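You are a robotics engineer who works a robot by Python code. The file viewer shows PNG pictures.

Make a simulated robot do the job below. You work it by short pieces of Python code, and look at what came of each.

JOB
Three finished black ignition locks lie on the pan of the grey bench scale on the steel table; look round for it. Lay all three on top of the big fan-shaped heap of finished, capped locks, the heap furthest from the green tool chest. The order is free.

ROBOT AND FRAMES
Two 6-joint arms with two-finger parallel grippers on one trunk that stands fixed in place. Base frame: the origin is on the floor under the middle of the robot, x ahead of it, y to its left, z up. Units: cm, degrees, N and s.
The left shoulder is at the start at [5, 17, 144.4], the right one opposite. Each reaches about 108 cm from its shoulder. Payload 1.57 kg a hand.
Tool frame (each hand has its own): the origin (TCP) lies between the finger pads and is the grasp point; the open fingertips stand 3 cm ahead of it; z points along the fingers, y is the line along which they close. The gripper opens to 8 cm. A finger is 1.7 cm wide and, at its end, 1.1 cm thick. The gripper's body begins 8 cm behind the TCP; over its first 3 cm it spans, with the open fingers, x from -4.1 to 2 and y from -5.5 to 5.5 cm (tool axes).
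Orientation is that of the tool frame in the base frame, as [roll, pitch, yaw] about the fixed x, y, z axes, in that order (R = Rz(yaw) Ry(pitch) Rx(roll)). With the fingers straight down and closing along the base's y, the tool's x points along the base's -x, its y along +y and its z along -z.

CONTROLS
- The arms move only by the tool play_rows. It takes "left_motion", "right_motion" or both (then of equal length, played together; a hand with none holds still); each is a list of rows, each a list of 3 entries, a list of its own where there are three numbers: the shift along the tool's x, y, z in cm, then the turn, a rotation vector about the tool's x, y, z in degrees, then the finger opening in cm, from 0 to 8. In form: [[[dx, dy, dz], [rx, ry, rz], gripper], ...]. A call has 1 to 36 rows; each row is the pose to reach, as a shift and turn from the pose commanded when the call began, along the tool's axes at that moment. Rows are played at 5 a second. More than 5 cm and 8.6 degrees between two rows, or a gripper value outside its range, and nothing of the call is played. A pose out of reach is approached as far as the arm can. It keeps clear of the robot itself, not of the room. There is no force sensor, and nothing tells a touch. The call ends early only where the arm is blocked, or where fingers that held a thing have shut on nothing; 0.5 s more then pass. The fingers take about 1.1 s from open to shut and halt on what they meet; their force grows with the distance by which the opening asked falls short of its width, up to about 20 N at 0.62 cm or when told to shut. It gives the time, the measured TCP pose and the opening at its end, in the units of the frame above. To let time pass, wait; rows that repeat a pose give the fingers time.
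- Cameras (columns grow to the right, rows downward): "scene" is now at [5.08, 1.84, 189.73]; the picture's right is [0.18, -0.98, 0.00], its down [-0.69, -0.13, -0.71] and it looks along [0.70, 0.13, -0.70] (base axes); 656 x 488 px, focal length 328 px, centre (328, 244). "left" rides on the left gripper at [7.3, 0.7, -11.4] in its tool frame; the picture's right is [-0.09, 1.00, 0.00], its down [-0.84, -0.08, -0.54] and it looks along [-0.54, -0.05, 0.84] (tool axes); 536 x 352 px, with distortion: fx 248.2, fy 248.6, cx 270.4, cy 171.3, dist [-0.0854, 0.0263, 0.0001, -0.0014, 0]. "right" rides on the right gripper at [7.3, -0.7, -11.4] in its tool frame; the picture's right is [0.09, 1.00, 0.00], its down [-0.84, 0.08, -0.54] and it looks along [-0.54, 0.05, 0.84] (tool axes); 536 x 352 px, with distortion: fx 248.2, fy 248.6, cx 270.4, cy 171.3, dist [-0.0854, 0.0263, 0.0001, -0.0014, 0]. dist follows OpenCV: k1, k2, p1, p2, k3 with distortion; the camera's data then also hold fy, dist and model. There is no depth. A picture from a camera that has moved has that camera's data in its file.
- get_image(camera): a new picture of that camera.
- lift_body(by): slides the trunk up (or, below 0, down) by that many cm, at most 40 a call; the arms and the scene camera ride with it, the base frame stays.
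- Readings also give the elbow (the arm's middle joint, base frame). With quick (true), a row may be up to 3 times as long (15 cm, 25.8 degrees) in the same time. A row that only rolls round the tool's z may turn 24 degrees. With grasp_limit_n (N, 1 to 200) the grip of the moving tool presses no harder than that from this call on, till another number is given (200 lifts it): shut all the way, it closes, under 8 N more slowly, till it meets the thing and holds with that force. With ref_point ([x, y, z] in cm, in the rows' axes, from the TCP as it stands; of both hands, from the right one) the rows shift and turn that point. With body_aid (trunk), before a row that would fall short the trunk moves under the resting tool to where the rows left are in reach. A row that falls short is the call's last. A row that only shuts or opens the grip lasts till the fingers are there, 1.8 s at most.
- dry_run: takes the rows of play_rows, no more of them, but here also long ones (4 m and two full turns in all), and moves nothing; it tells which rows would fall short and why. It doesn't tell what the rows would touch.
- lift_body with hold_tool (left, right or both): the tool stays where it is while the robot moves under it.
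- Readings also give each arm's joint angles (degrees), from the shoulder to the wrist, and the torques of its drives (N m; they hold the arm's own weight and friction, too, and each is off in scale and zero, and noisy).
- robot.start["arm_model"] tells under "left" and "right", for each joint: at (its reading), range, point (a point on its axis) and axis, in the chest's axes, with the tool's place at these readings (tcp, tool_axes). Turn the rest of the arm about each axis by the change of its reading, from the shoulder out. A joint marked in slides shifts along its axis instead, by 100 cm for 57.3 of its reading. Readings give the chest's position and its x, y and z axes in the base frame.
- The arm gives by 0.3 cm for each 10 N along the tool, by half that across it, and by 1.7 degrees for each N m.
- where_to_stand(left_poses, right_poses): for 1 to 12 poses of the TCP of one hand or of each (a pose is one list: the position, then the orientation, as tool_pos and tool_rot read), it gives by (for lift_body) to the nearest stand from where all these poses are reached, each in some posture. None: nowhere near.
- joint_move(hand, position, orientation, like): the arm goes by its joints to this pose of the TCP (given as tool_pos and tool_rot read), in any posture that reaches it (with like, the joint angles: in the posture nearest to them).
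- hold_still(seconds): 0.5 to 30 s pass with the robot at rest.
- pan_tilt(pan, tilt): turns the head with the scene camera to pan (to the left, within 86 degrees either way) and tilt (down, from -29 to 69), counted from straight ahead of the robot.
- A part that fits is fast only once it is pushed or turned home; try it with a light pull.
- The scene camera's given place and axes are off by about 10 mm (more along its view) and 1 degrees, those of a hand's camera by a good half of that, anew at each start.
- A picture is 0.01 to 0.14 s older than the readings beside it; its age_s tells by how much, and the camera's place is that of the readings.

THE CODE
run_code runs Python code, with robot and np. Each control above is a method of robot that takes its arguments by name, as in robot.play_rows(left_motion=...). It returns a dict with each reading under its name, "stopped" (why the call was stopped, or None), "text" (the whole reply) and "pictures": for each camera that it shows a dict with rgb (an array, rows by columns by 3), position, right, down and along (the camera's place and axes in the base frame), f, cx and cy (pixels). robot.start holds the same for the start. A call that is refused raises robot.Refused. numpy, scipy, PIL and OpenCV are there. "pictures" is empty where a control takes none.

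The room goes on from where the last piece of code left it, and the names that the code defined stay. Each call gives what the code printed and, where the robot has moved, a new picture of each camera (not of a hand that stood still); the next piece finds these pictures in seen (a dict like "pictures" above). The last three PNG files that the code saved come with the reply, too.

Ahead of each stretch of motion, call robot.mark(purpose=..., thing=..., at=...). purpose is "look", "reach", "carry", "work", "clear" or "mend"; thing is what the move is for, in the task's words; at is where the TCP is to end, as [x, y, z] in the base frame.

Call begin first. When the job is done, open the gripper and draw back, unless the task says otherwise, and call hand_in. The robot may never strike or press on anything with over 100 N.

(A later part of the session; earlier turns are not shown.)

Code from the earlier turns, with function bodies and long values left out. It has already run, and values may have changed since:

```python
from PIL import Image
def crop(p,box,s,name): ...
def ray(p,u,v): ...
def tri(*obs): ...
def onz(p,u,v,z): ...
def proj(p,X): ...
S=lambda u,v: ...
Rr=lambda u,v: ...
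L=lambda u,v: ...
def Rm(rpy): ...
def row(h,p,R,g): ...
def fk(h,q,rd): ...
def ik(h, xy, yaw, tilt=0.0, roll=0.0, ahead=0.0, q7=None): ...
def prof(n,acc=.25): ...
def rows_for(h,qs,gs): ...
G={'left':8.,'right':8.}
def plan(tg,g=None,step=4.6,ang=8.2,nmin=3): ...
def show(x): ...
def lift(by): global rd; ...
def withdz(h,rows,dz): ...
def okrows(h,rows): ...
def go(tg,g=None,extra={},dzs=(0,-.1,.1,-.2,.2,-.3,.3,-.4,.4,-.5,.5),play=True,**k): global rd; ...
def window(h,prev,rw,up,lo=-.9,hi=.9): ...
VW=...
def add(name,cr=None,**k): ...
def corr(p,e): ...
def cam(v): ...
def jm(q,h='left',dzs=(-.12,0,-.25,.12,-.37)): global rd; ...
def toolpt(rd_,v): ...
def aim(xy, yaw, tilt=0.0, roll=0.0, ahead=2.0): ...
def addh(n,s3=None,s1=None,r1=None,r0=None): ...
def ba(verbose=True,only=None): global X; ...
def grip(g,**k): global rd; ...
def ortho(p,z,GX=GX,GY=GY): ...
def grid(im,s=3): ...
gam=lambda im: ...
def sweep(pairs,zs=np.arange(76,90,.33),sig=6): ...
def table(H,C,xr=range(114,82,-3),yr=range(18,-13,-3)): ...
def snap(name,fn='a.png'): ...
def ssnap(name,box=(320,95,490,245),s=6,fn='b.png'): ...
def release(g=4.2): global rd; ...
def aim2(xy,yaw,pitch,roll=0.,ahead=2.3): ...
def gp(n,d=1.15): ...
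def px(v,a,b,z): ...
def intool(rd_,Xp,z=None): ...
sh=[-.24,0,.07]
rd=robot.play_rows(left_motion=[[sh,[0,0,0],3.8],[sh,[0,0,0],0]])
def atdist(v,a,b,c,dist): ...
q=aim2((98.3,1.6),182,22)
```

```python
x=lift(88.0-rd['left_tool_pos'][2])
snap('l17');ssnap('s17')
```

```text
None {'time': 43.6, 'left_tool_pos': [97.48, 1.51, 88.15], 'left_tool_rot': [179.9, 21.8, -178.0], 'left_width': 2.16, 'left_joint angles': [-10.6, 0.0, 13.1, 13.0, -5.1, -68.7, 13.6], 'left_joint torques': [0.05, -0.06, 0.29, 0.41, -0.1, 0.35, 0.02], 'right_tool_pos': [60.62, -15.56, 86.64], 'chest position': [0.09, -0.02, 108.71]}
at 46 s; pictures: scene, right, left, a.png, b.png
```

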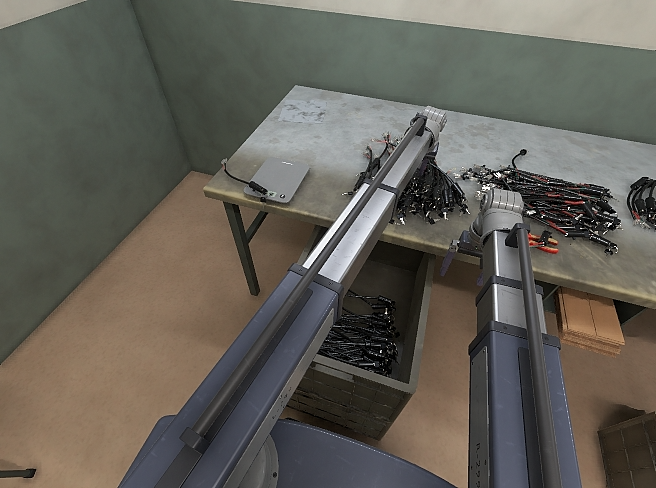

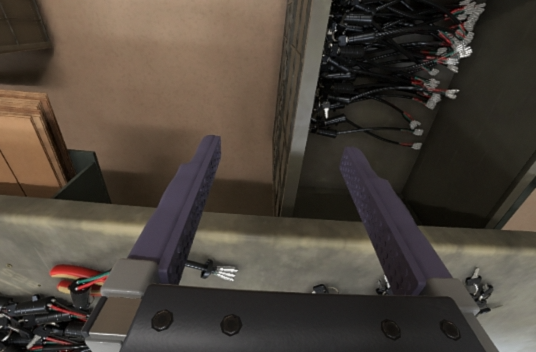

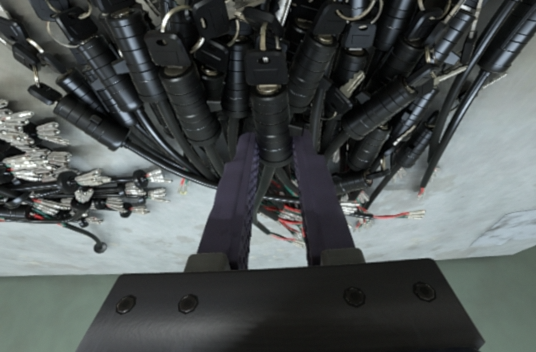

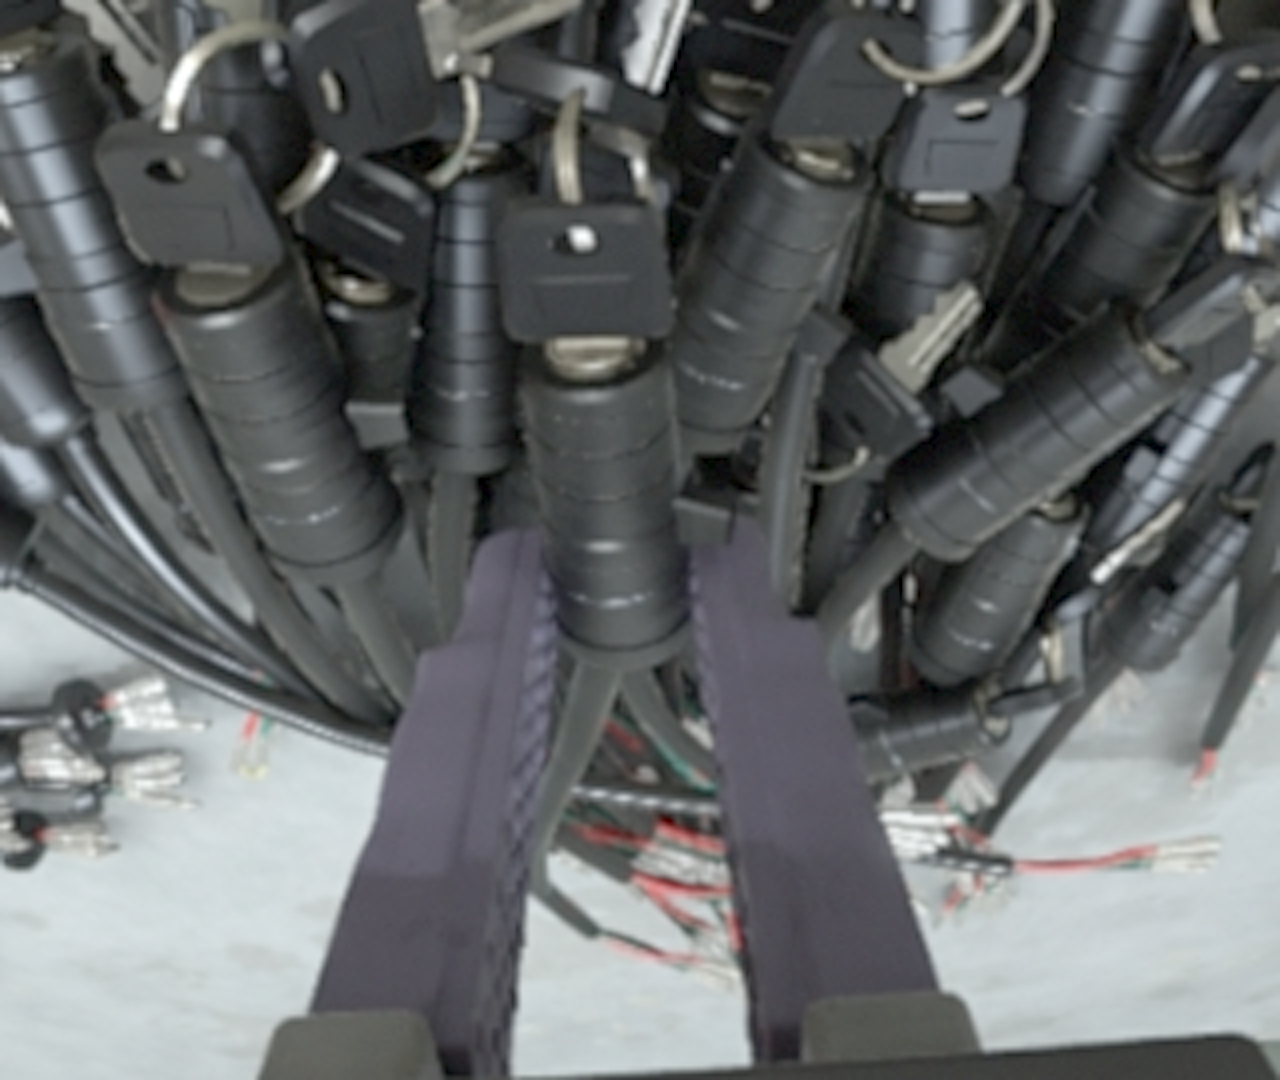

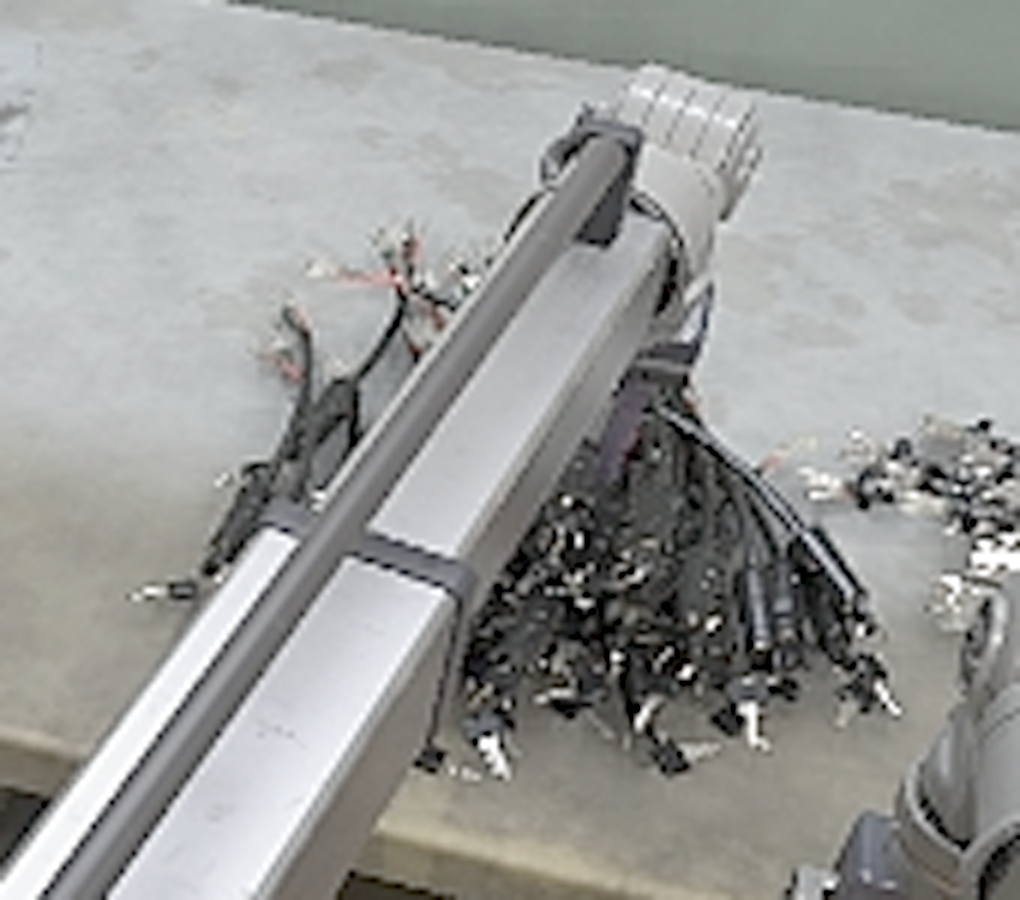

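```python
x=lift(-1.3)
robot.mark(purpose='clear',thing='second ignition lock',at=[97.5,1.5,93])
release(4.0)
snap('l18','b.png')
x=lift(6)
snap('l19','a.png')
print([((proj(cam('l12'),X[n])[0]+.5-[120,0])*4).round() for n in ('Cce','Csl')],[((proj(cam('l15'),X[n])[0]+.5-[120,0])*4).round() for n in ('Csl',)])
ssnap('s19',(200,150,320,230),8,'c.png')
print([((proj(cam('s19'),X[n])[0]+.5-[200,150])*8).round() for n in ('Cce','Cke','Ckeytip','button')])
```

```text
None {'time': 48.4, 'left_tool_pos': [97.44, 1.56, 86.81], 'left_tool_rot': [179.9, 21.9, -178.0], 'left_width': 2.16, 'left_joint angles': [-10.6, 0.0, 13.1, 13.0, -5.1, -68.7, 13.6], 'left_joint torques': [-0.26, -0.05, 0.0, 0.14, -0.11, 0.41, 0.03], 'right_tool_pos': [60.53, -15.71, 85.17], 'chest position': [0.06, -0.03, 107.34]}
None {'time': 49.8, 'left_tool_pos': [97.45, 1.57, 86.8], 'left_tool_rot': [179.9, 21.8, -178.0], 'left_width': 3.93, 'left_joint angles': [-10.6, 0.0, 13.1, 13.0, -5.1, -68.8, 13.6], 'left_joint torques': [-0.05, -0.05, -0.01, -0.05, -0.06, 0.27, 0.0], 'right_tool_pos': [60.53, -15.69, 85.17], 'chest position': [0.06, -0.03, 107.34]}
None {'time': 51.1, 'left_tool_pos': [97.45, 1.53, 92.93], 'left_tool_rot': [179.9, 21.7, -178.0], 'left_width': 3.93, 'left_joint angles': [-10.6, 0.0, 13.1, 13.0, -5.1, -68.8, 13.6], 'left_joint torques': [-0.27, -0.04, -0.27, -0.09, -0.08, 0.33, 0.01], 'right_tool_pos': [60.59, -15.81, 91.39], 'chest position': [0.18, -0.08, 113.31]}
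[array([1006.,   64.]), array([1138.,  513.])] [array([1032.,  309.])]
[array([419., 354.]), array([514., 405.]), array([565., 523.]), array([662., 457.])]
at 51 s; pictures: scene, right, left, b.png, a.png, c.png
```

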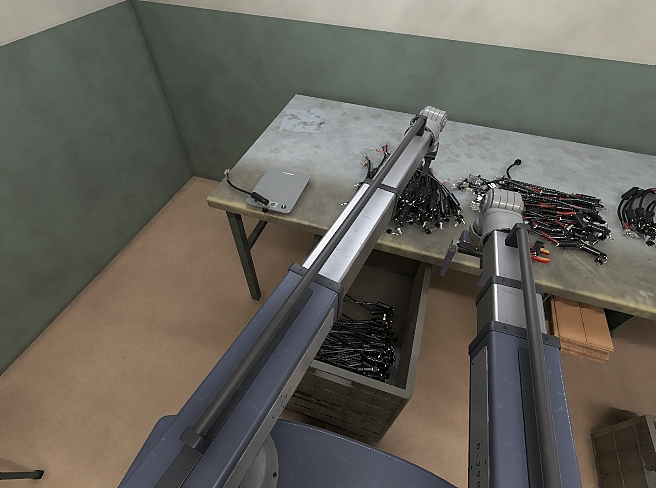

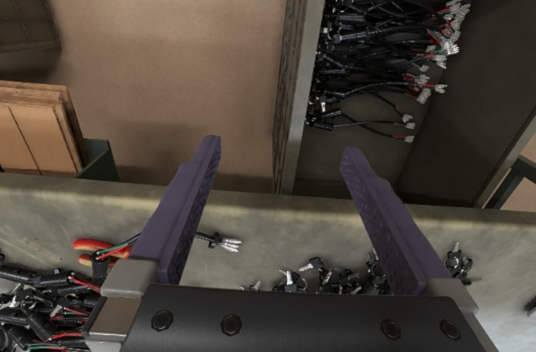

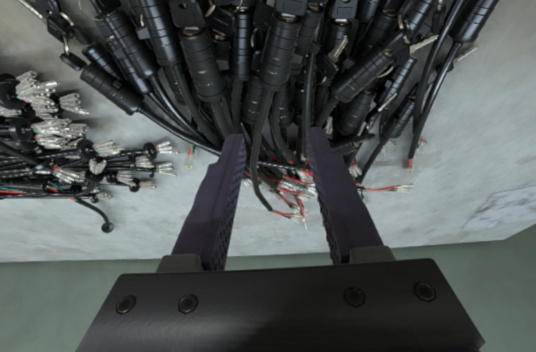

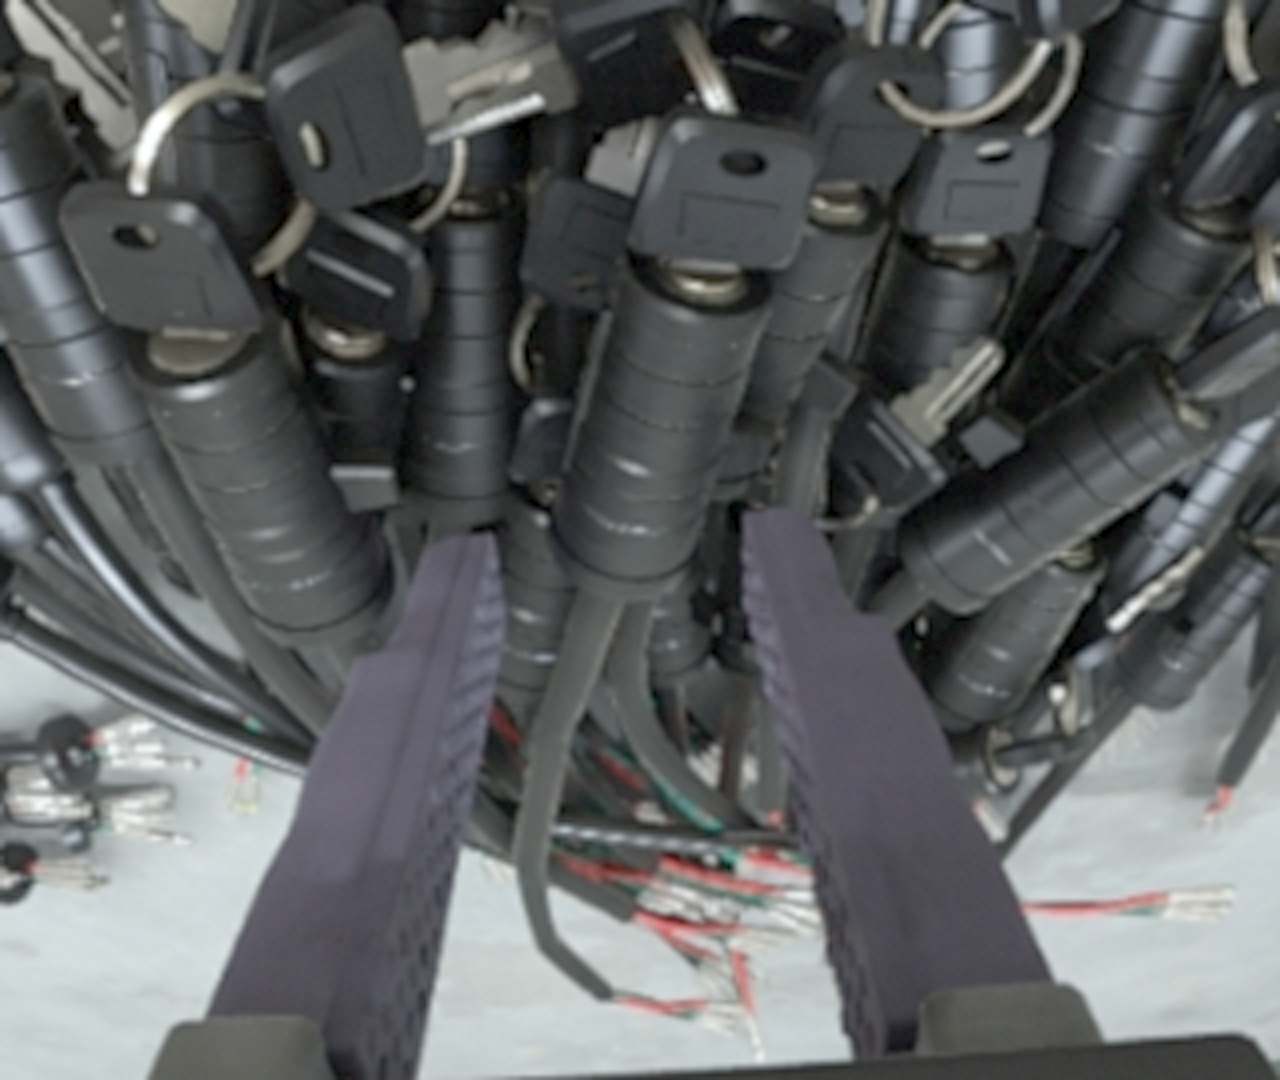

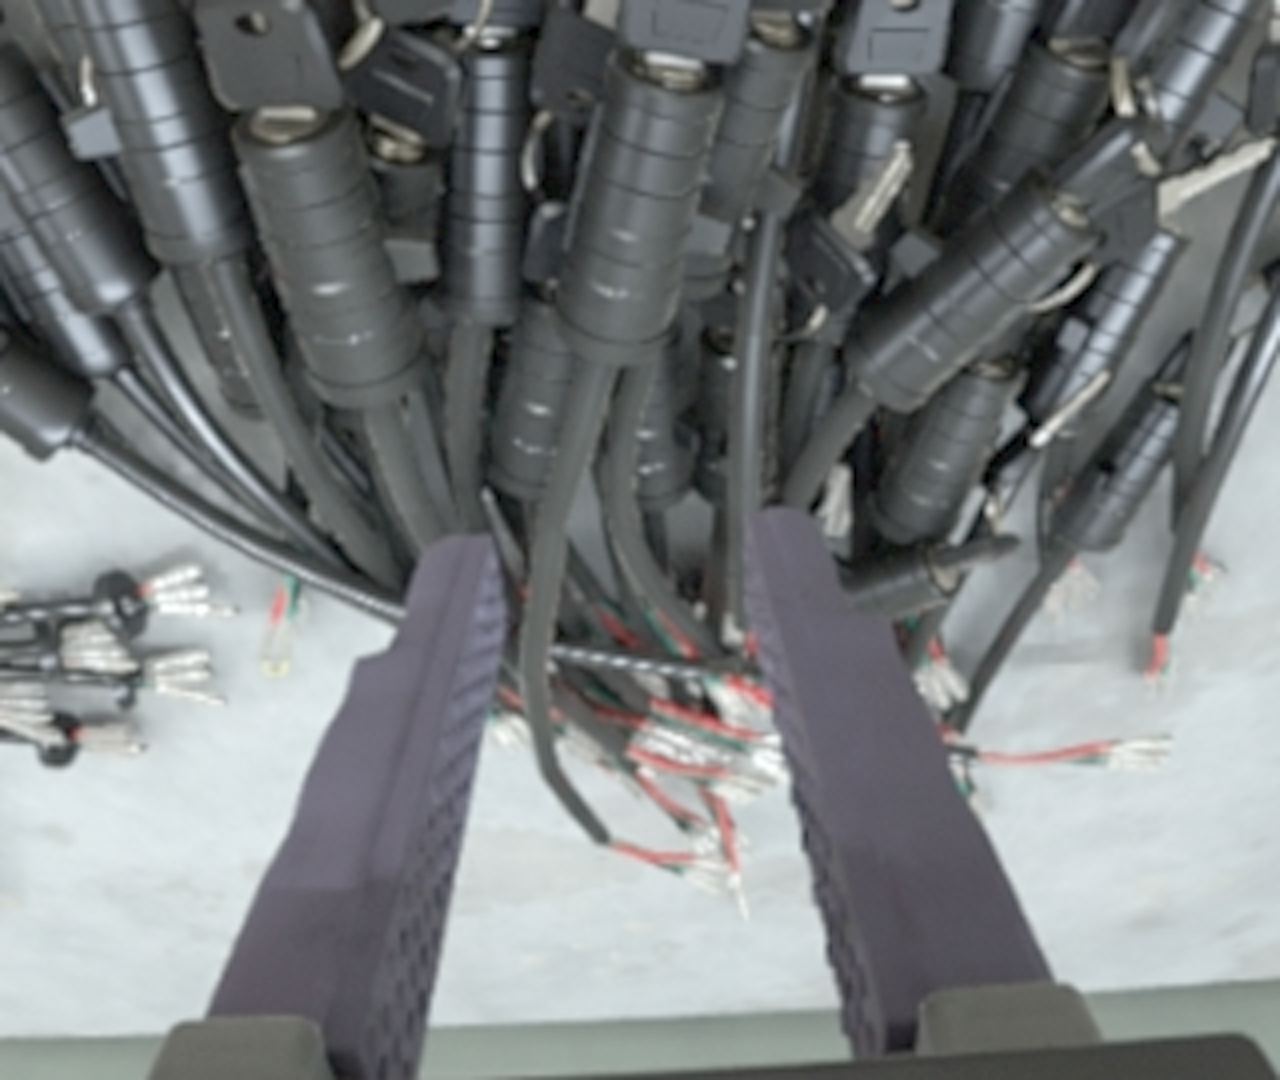

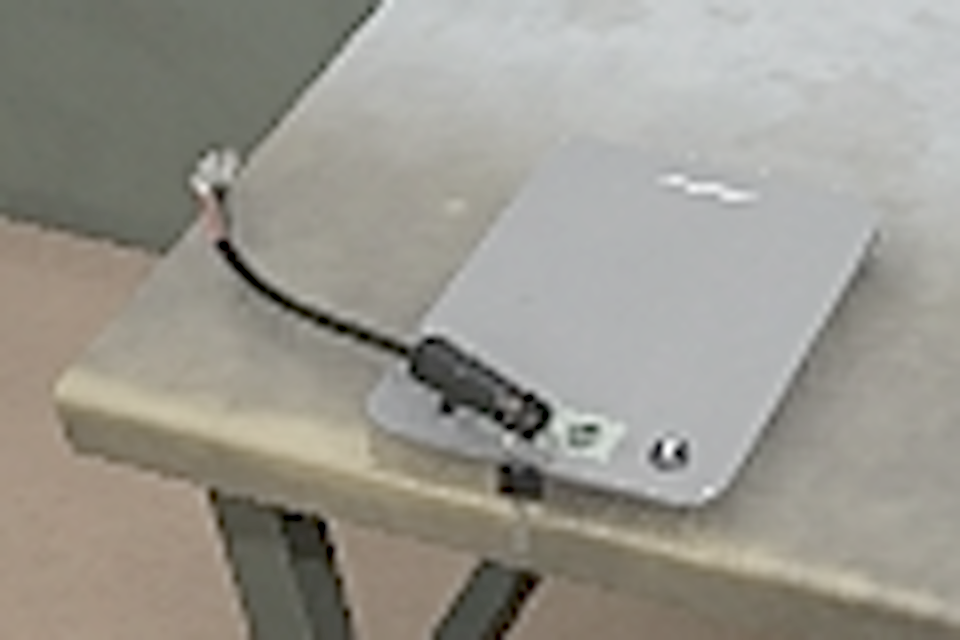

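```python
gC,yC=gp('C',1.05);q=aim2(gC,yC,13);print(gC,yC,q)
robot.mark(purpose='reach',thing='third ignition lock on the scale',at=[float(gC[0])-.1,float(gC[1])-.5,83.1])
x=jm(q)
snap('l20');ssnap('s20',(335,120,485,245),7,'c.png')
```

```text
[79.61328273 52.37936739] -105.19745443835482 [ 22.55352529   0.          11.16389121  11.16389121 -10.27243183
 -82.05639082  52.9711234 ]
dz -0.12 aim [79.41 51.88 91.93] [ 180.    13.  -105.2]
None {'time': 53.5, 'left_tool_pos': [79.37, 51.93, 91.75], 'left_tool_rot': [-179.9, 12.8, -105.1], 'left_width': 3.93, 'left_joint angles': [22.5, 0.0, 11.2, 11.2, -10.2, -82.1, 53.2], 'left_joint torques': [0.28, -0.05, 0.23, 0.26, -0.07, 0.04, 0.01], 'right_tool_pos': [60.58, -15.6, 91.28], 'chest position': [0.08, 0.08, 113.32]}
at 54 s; pictures: scene, left, a.png, c.png
```

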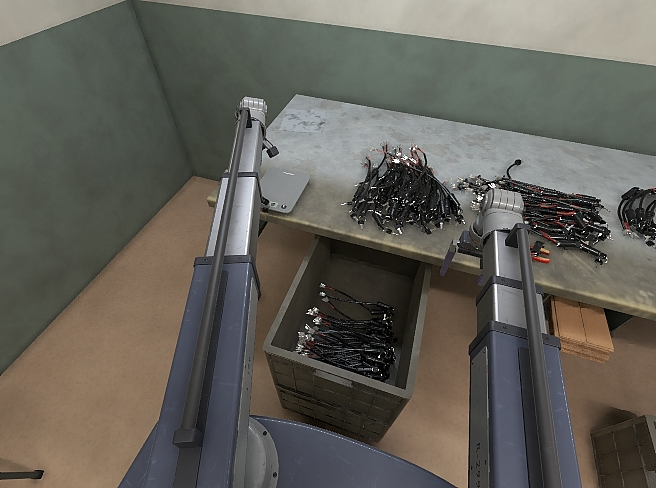

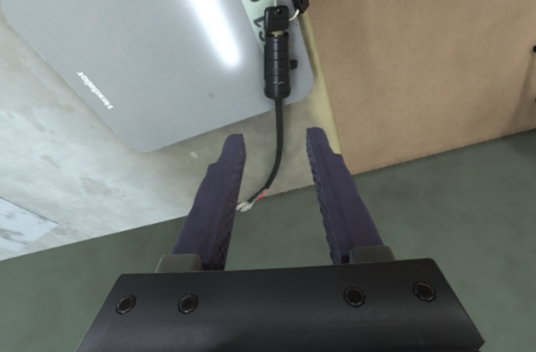

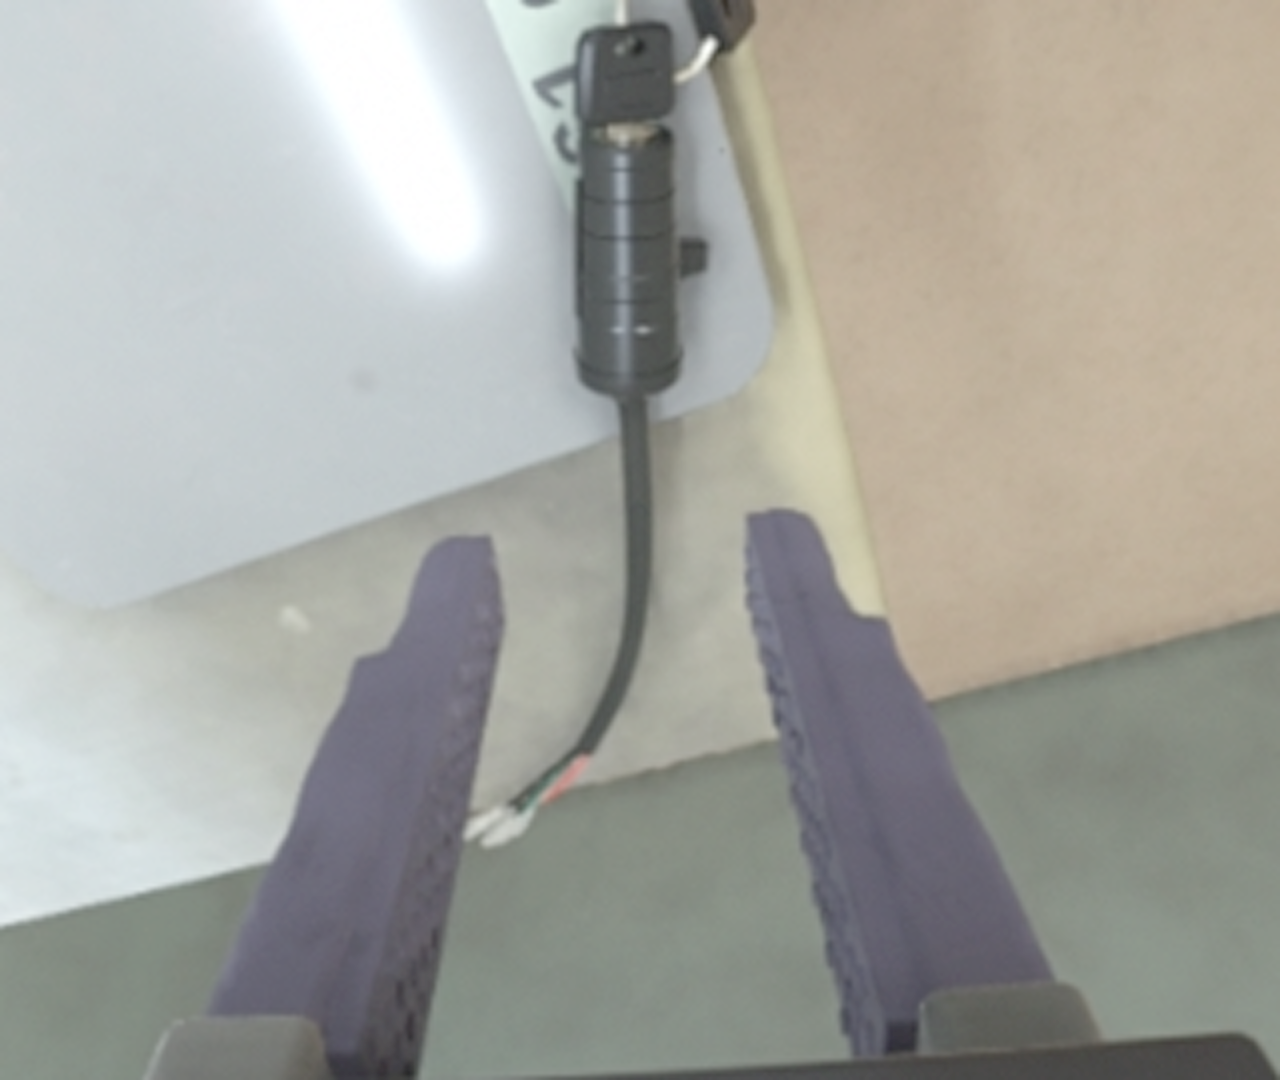

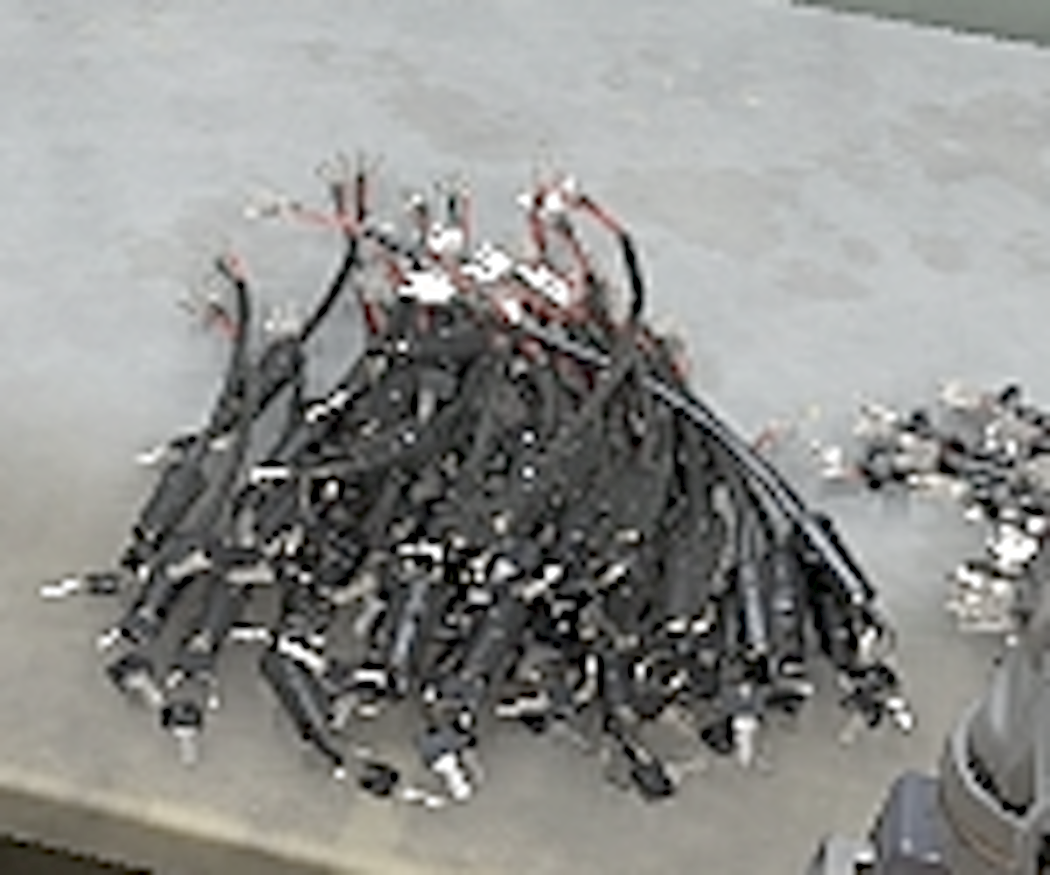

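```python
T={}
for n,(a,b,z) in dict(rimL=(574,362,80.9),rimR=(684,360,80.9),key=(627,135,80.8),pin_near=(706,270,80.8),pin_base=(680,277,80.8)).items():
    Xp=px('l20',a,b,z);T[n]=intool(rd,Xp,83.15);print(n,Xp,T[n])
H2,C2=sweep([('l18','l19')],sig=3.5)
table(H2,C2,range(108,88,-2),range(14,-7,-2))
Image.fromarray(grid(gam(ortho(cam('l19'),83.3)),5)).save('b.png')
if abs(T['rimL'][1]+T['rimR'][1])/2<.45:
    x=lift(83.15-rd['left_tool_pos'][2]);snap('l21')
```

```text
rimL [80.7  52.38 80.9 ] [-0.26 -1.16  2.37]
rimR [78.36 53.22 80.9 ] [-0.46  1.32  2.41]
key [77.95 48.32 80.8 ] [4.28 0.43 1.44]
pin_near [77.3  51.45 80.8 ] [1.5  1.88 2.07]
pin_base [77.86 51.4  80.8 ] [1.4  1.32 2.09]
          14       12       10        8        6        4        2        0       -2       -4       -6
108  87.2/72  87.2/77  87.2/43  87.9/70  86.9/83  76.0/92  80.3/82  82.9/75  81.3/73  86.2/70  88.9/36
106  81.3/69  88.2/81  88.5/53  80.6/67  88.2/85  77.6/92  80.9/80  83.6/57  88.2/60  87.5/77  82.6/49
104  80.9/66  81.9/70  82.3/78  81.9/84  89.2/75  79.6/91  81.3/83  89.2/59  89.2/62  89.5/73  82.9/53
102  80.6/71  81.6/88  82.6/79  82.9/93  83.9/57  80.9/90  82.3/84  84.9/47  76.0/83  76.0/49  82.6/48
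100  80.6/58  81.9/70  82.3/82  82.9/91  82.3/69  81.9/88  83.6/82  78.3/65  77.0/88  84.9/41  88.9/64
 98  80.9/67  86.2/33  82.6/72  83.3/90  82.6/91  82.6/74  82.3/86  81.6/84  77.0/77  83.9/42  89.5/26
 96  80.0/68  89.2/53  83.3/78  82.9/91  82.9/93  81.9/71  83.6/89  81.9/92  84.6/70  83.9/54  82.6/70
 94  80.3/ 1  82.3/44  83.9/54  80.9/60  82.6/61  82.6/71  84.6/79  84.9/70  84.6/72  83.9/64  82.6/82
 92  84.2/23  86.9/20  88.2/49  89.9/73  89.9/15  79.3/18  87.5/46  85.9/ 4  88.9/42  88.2/67  82.3/40
 90  85.6/71  86.9/69  76.3/68  76.0/64  76.0/63  76.3/62  76.0/60  76.0/66  76.0/64  76.0/45  76.0/31
None {'time': 55.7, 'left_tool_pos': [79.56, 51.9, 83.07], 'left_tool_rot': [-180.0, 12.9, -105.1], 'left_width': 3.93, 'left_joint angles': [22.4, 0.0, 11.3, 11.2, -10.3, -82.2, 53.2], 'left_joint torques': [-0.11, -0.05, -0.14, 0.17, -0.08, 0.07, 0.01], 'right_tool_pos': [60.58, -15.51, 82.64], 'chest position': [-0.04, 0.14, 104.65]}
at 56 s; pictures: scene, right, left, b.png, a.png
```

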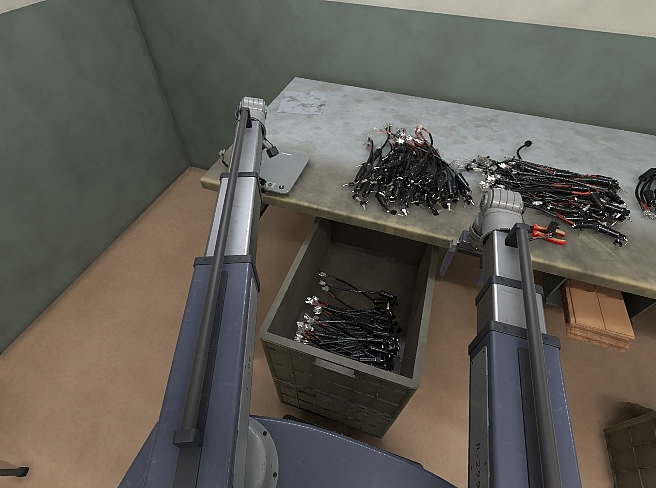

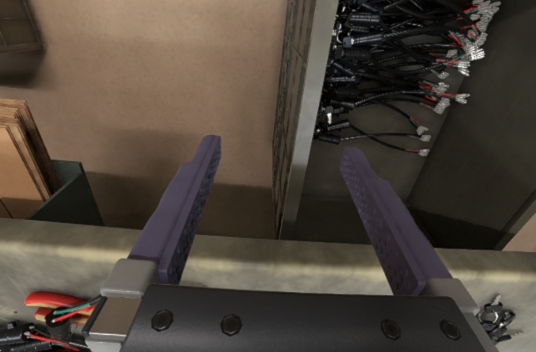

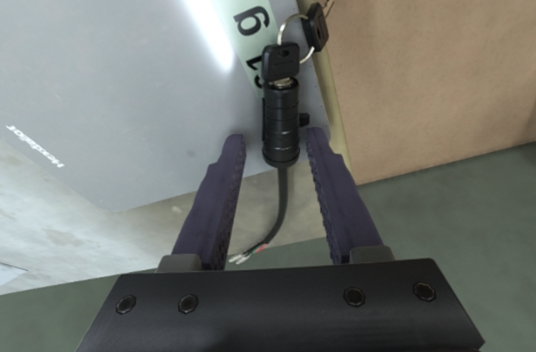

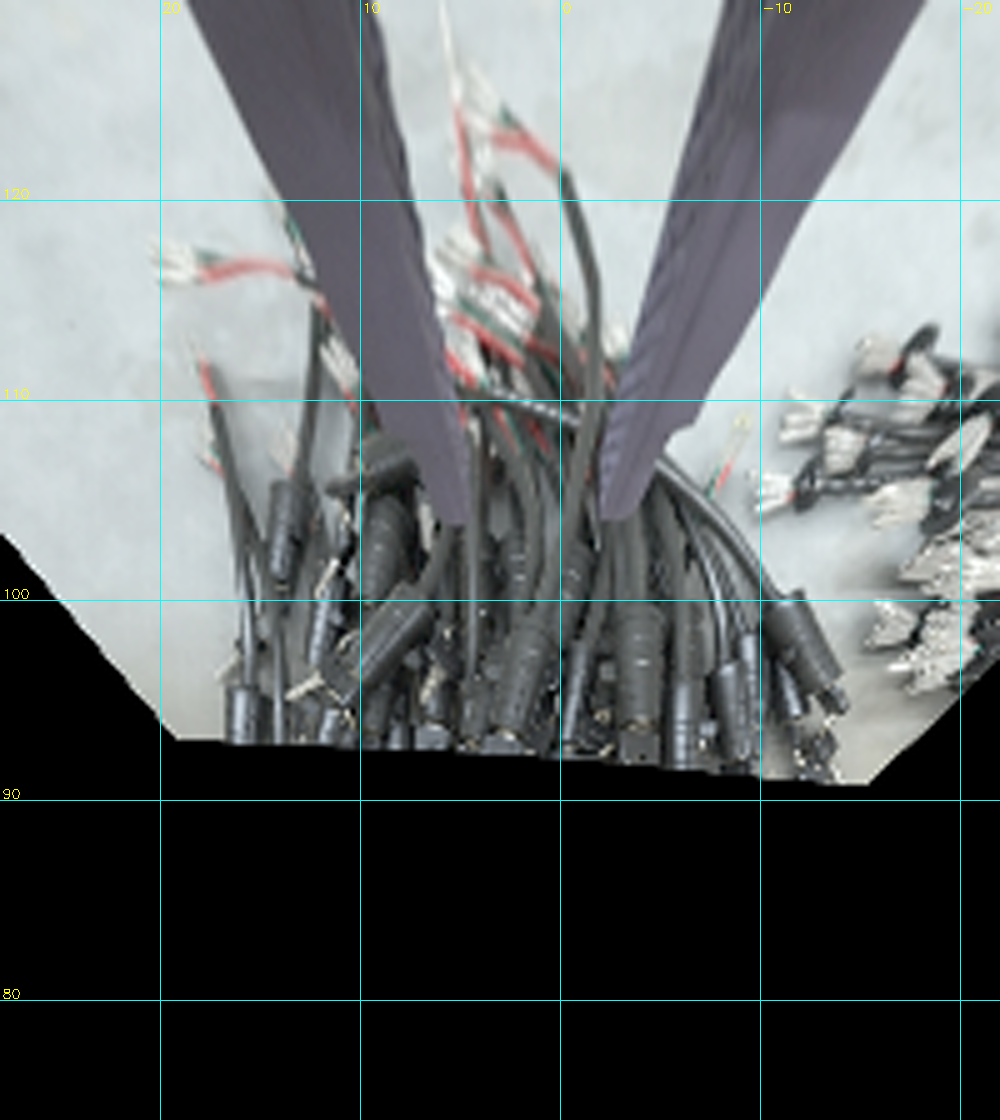

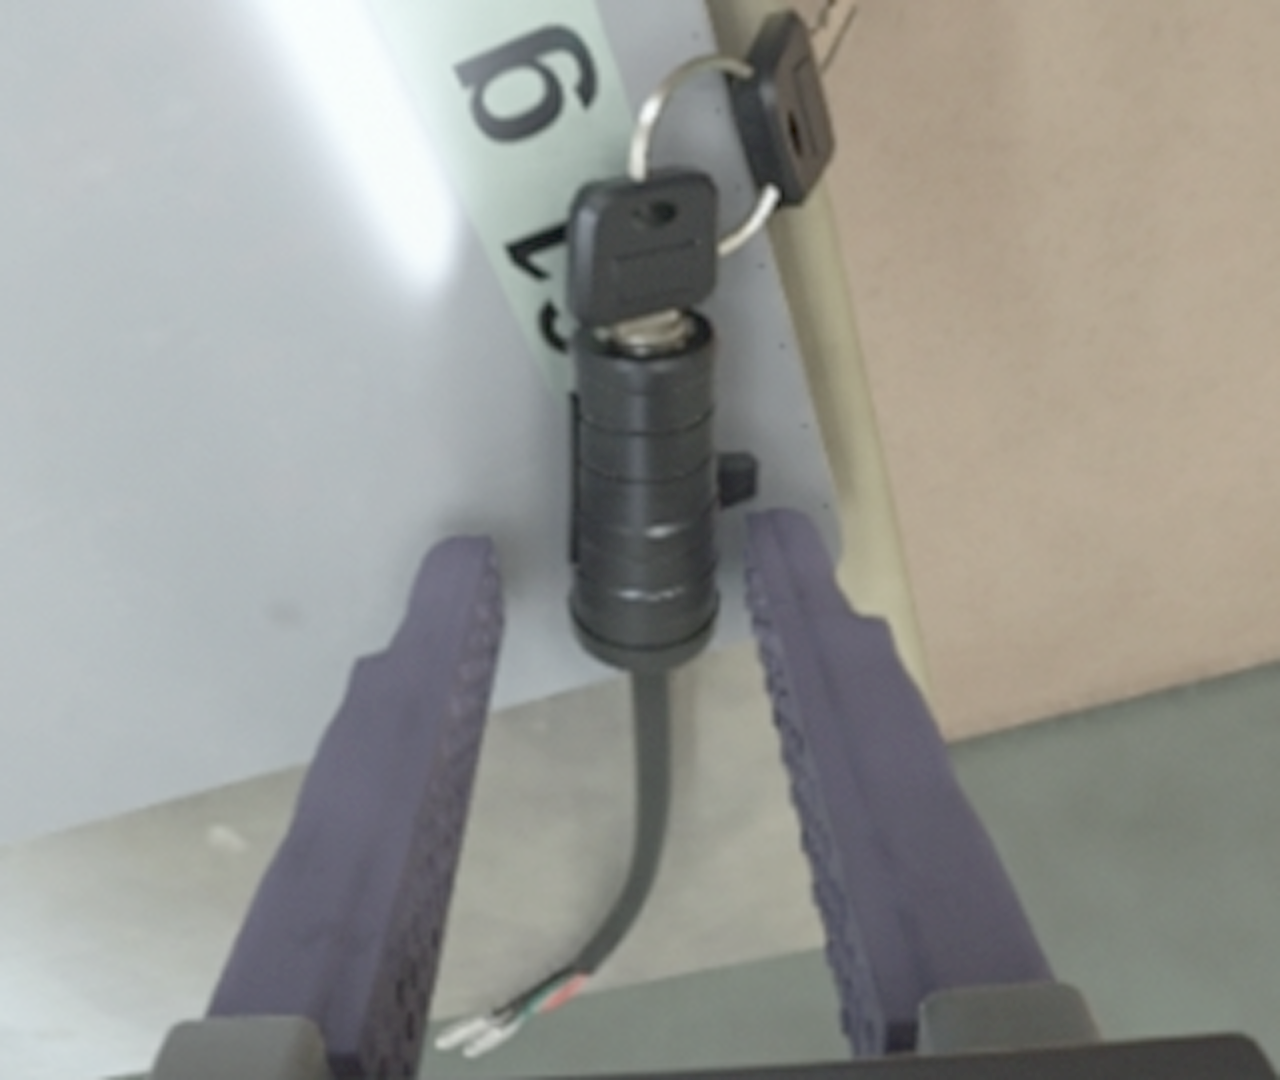

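```python
x=grip(0)
if 1.9<rd['left_width']<2.5:
    robot.mark(purpose='carry',thing='third ignition lock to the fan-shaped heap',at=[97.3,5.6,87])
    x=lift(17)
snap('l22');ssnap('s22',(200,100,480,260),4)
```

```text
None {'time': 56.7, 'left_tool_pos': [79.47, 51.92, 83.22], 'left_tool_rot': [179.9, 12.9, -105.1], 'left_width': 2.22, 'left_joint angles': [22.4, 0.0, 11.2, 11.2, -10.2, -82.3, 53.2], 'left_joint torques': [0.01, -0.06, 0.01, 0.14, -0.11, 0.12, 0.0], 'right_tool_pos': [60.58, -15.52, 82.63], 'chest position': [-0.03, 0.14, 104.64]}
None {'time': 59.0, 'left_tool_pos': [79.38, 51.92, 100.24], 'left_tool_rot': [-180.0, 12.9, -105.1], 'left_width': 2.21, 'left_joint angles': [22.4, 0.0, 11.2, 11.2, -10.3, -82.2, 53.2], 'left_joint torques': [0.33, -0.05, -0.05, 0.07, -0.15, 0.2, -0.01], 'right_tool_pos': [60.53, -15.64, 99.77], 'chest position': [0.08, 0.03, 121.84]}
at 59 s; pictures: scene, right, left, a.png, b.png
```

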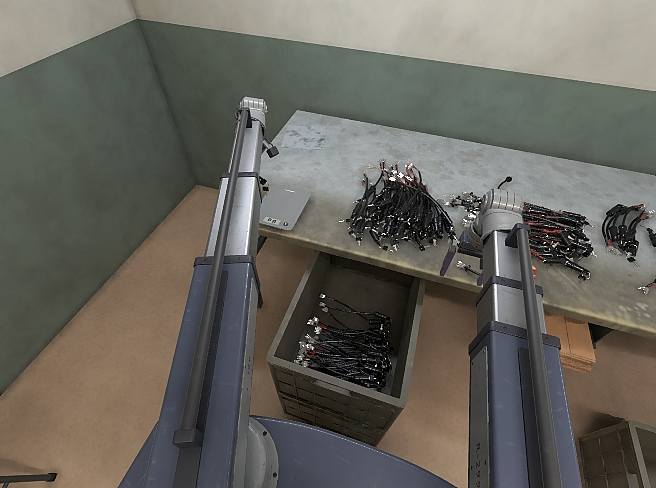

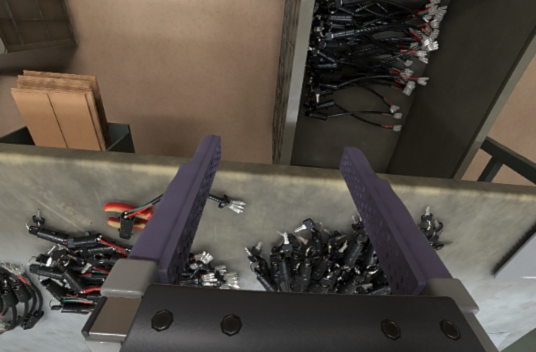

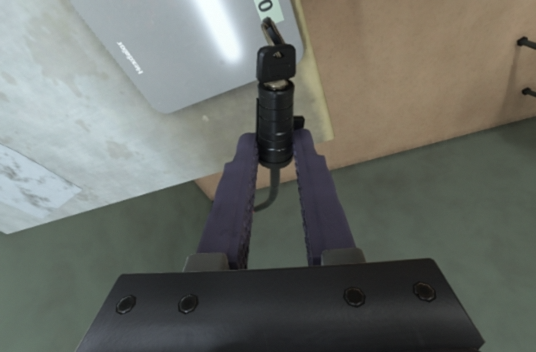

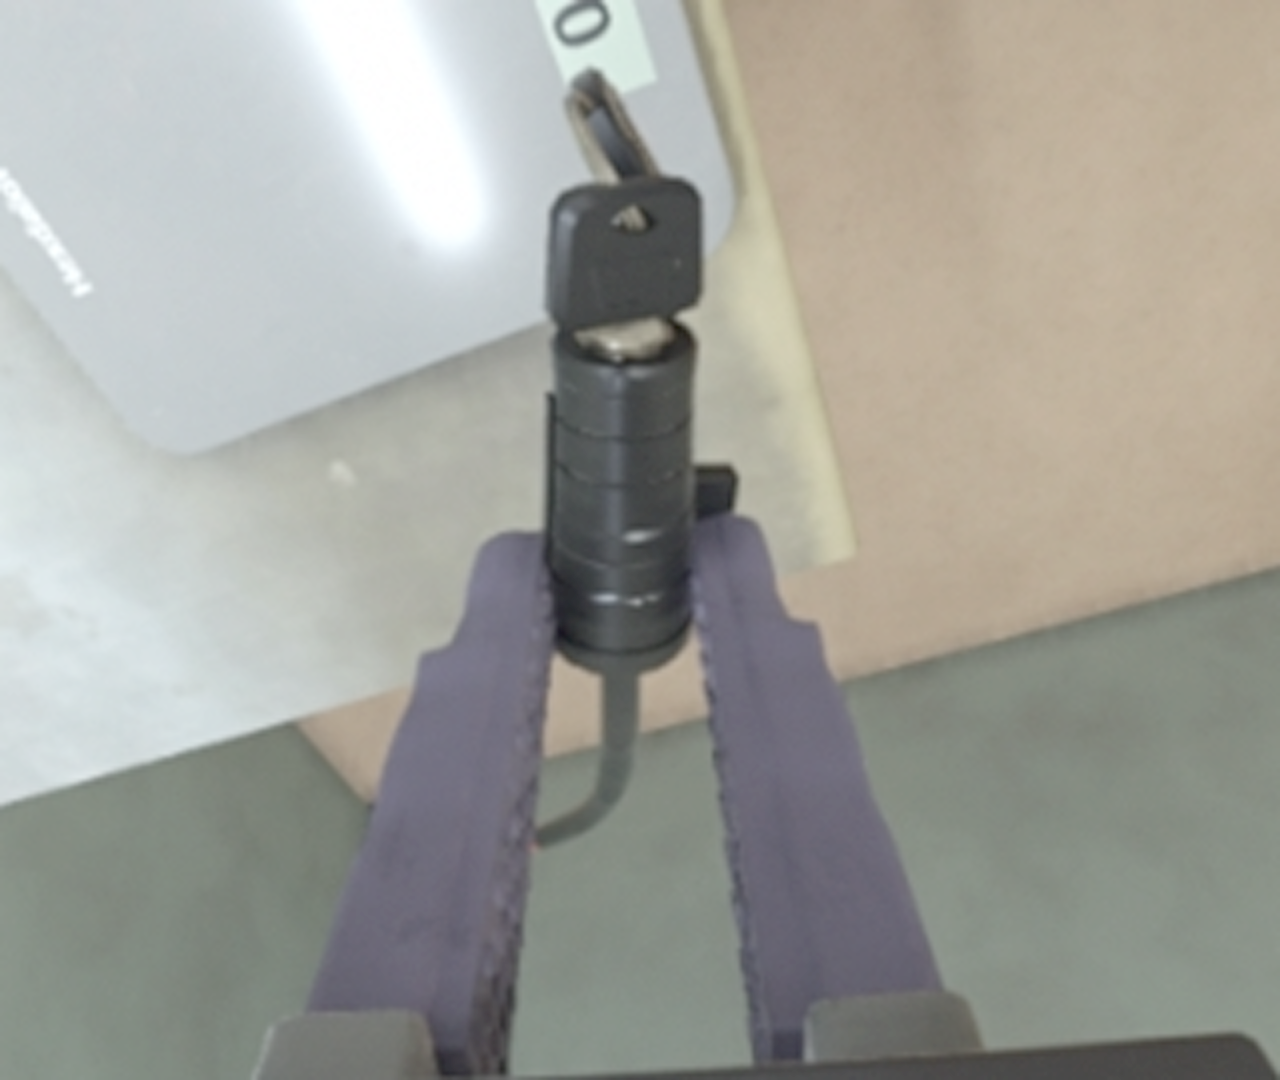

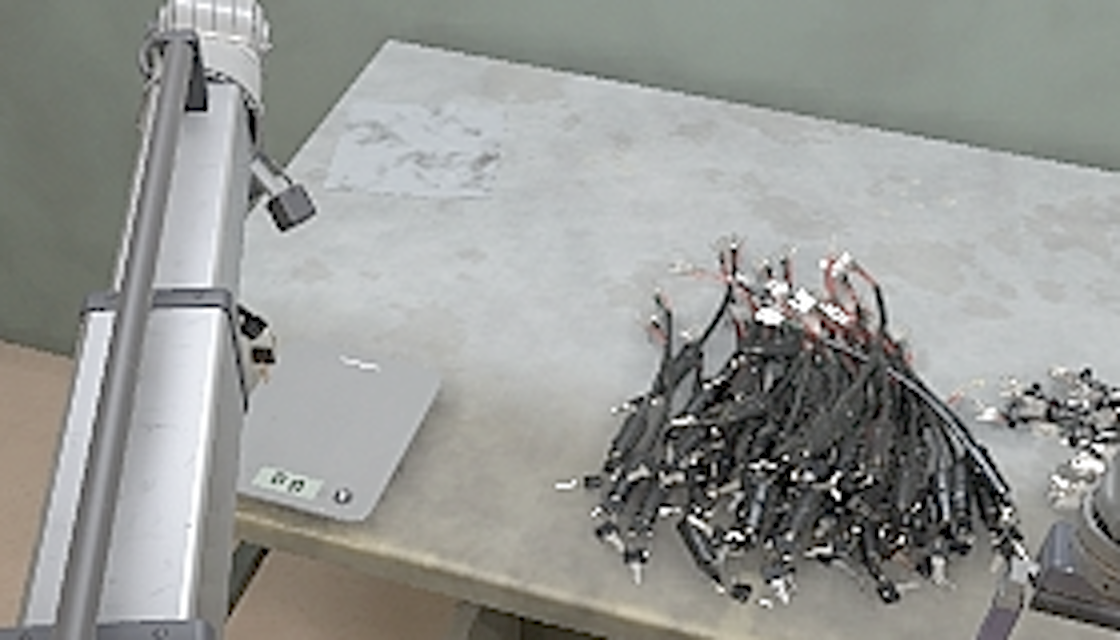

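```python
q=aim2((98.3,5.6),180,19);print(q)
x=jm(q)
snap('l23','b.png')
if x is not None and not rd['stopped'] and rd['left_width']>1.9:
    x=lift(87.0-rd['left_tool_pos'][2])
    snap('l24')
```

```text
[ -7.56471636   0.          13.17435007  13.17435007  -2.57916688
 -71.13903857   7.99651732]
dz -0.12 aim [ 97.48   5.6  101.07] [ 180.   19. -180.]
None {'time': 61.0, 'left_tool_pos': [97.57, 5.51, 100.75], 'left_tool_rot': [179.9, 18.8, 179.9], 'left_width': 2.21, 'left_joint angles': [-7.6, 0.0, 13.3, 13.2, -2.7, -71.4, 8.0], 'left_joint torques': [0.26, -0.04, -0.25, -0.08, 0.03, 0.25, -0.01], 'right_tool_pos': [60.55, -15.67, 99.66], 'chest position': [0.11, 0.05, 121.68]}
None {'time': 64.4, 'left_tool_pos': [97.58, 5.6, 87.15], 'left_tool_rot': [-179.9, 19.1, -179.9], 'left_width': 2.17, 'left_joint angles': [-7.6, 0.0, 13.2, 13.2, -2.6, -71.1, 8.1], 'left_joint torques': [0.22, -0.02, 0.0, -0.13, -0.03, 0.19, 0.03], 'right_tool_pos': [60.59, -15.73, 85.84], 'chest position': [-0.01, -0.1, 107.91]}
at 65 s; pictures: scene, right, left, b.png, a.png
```

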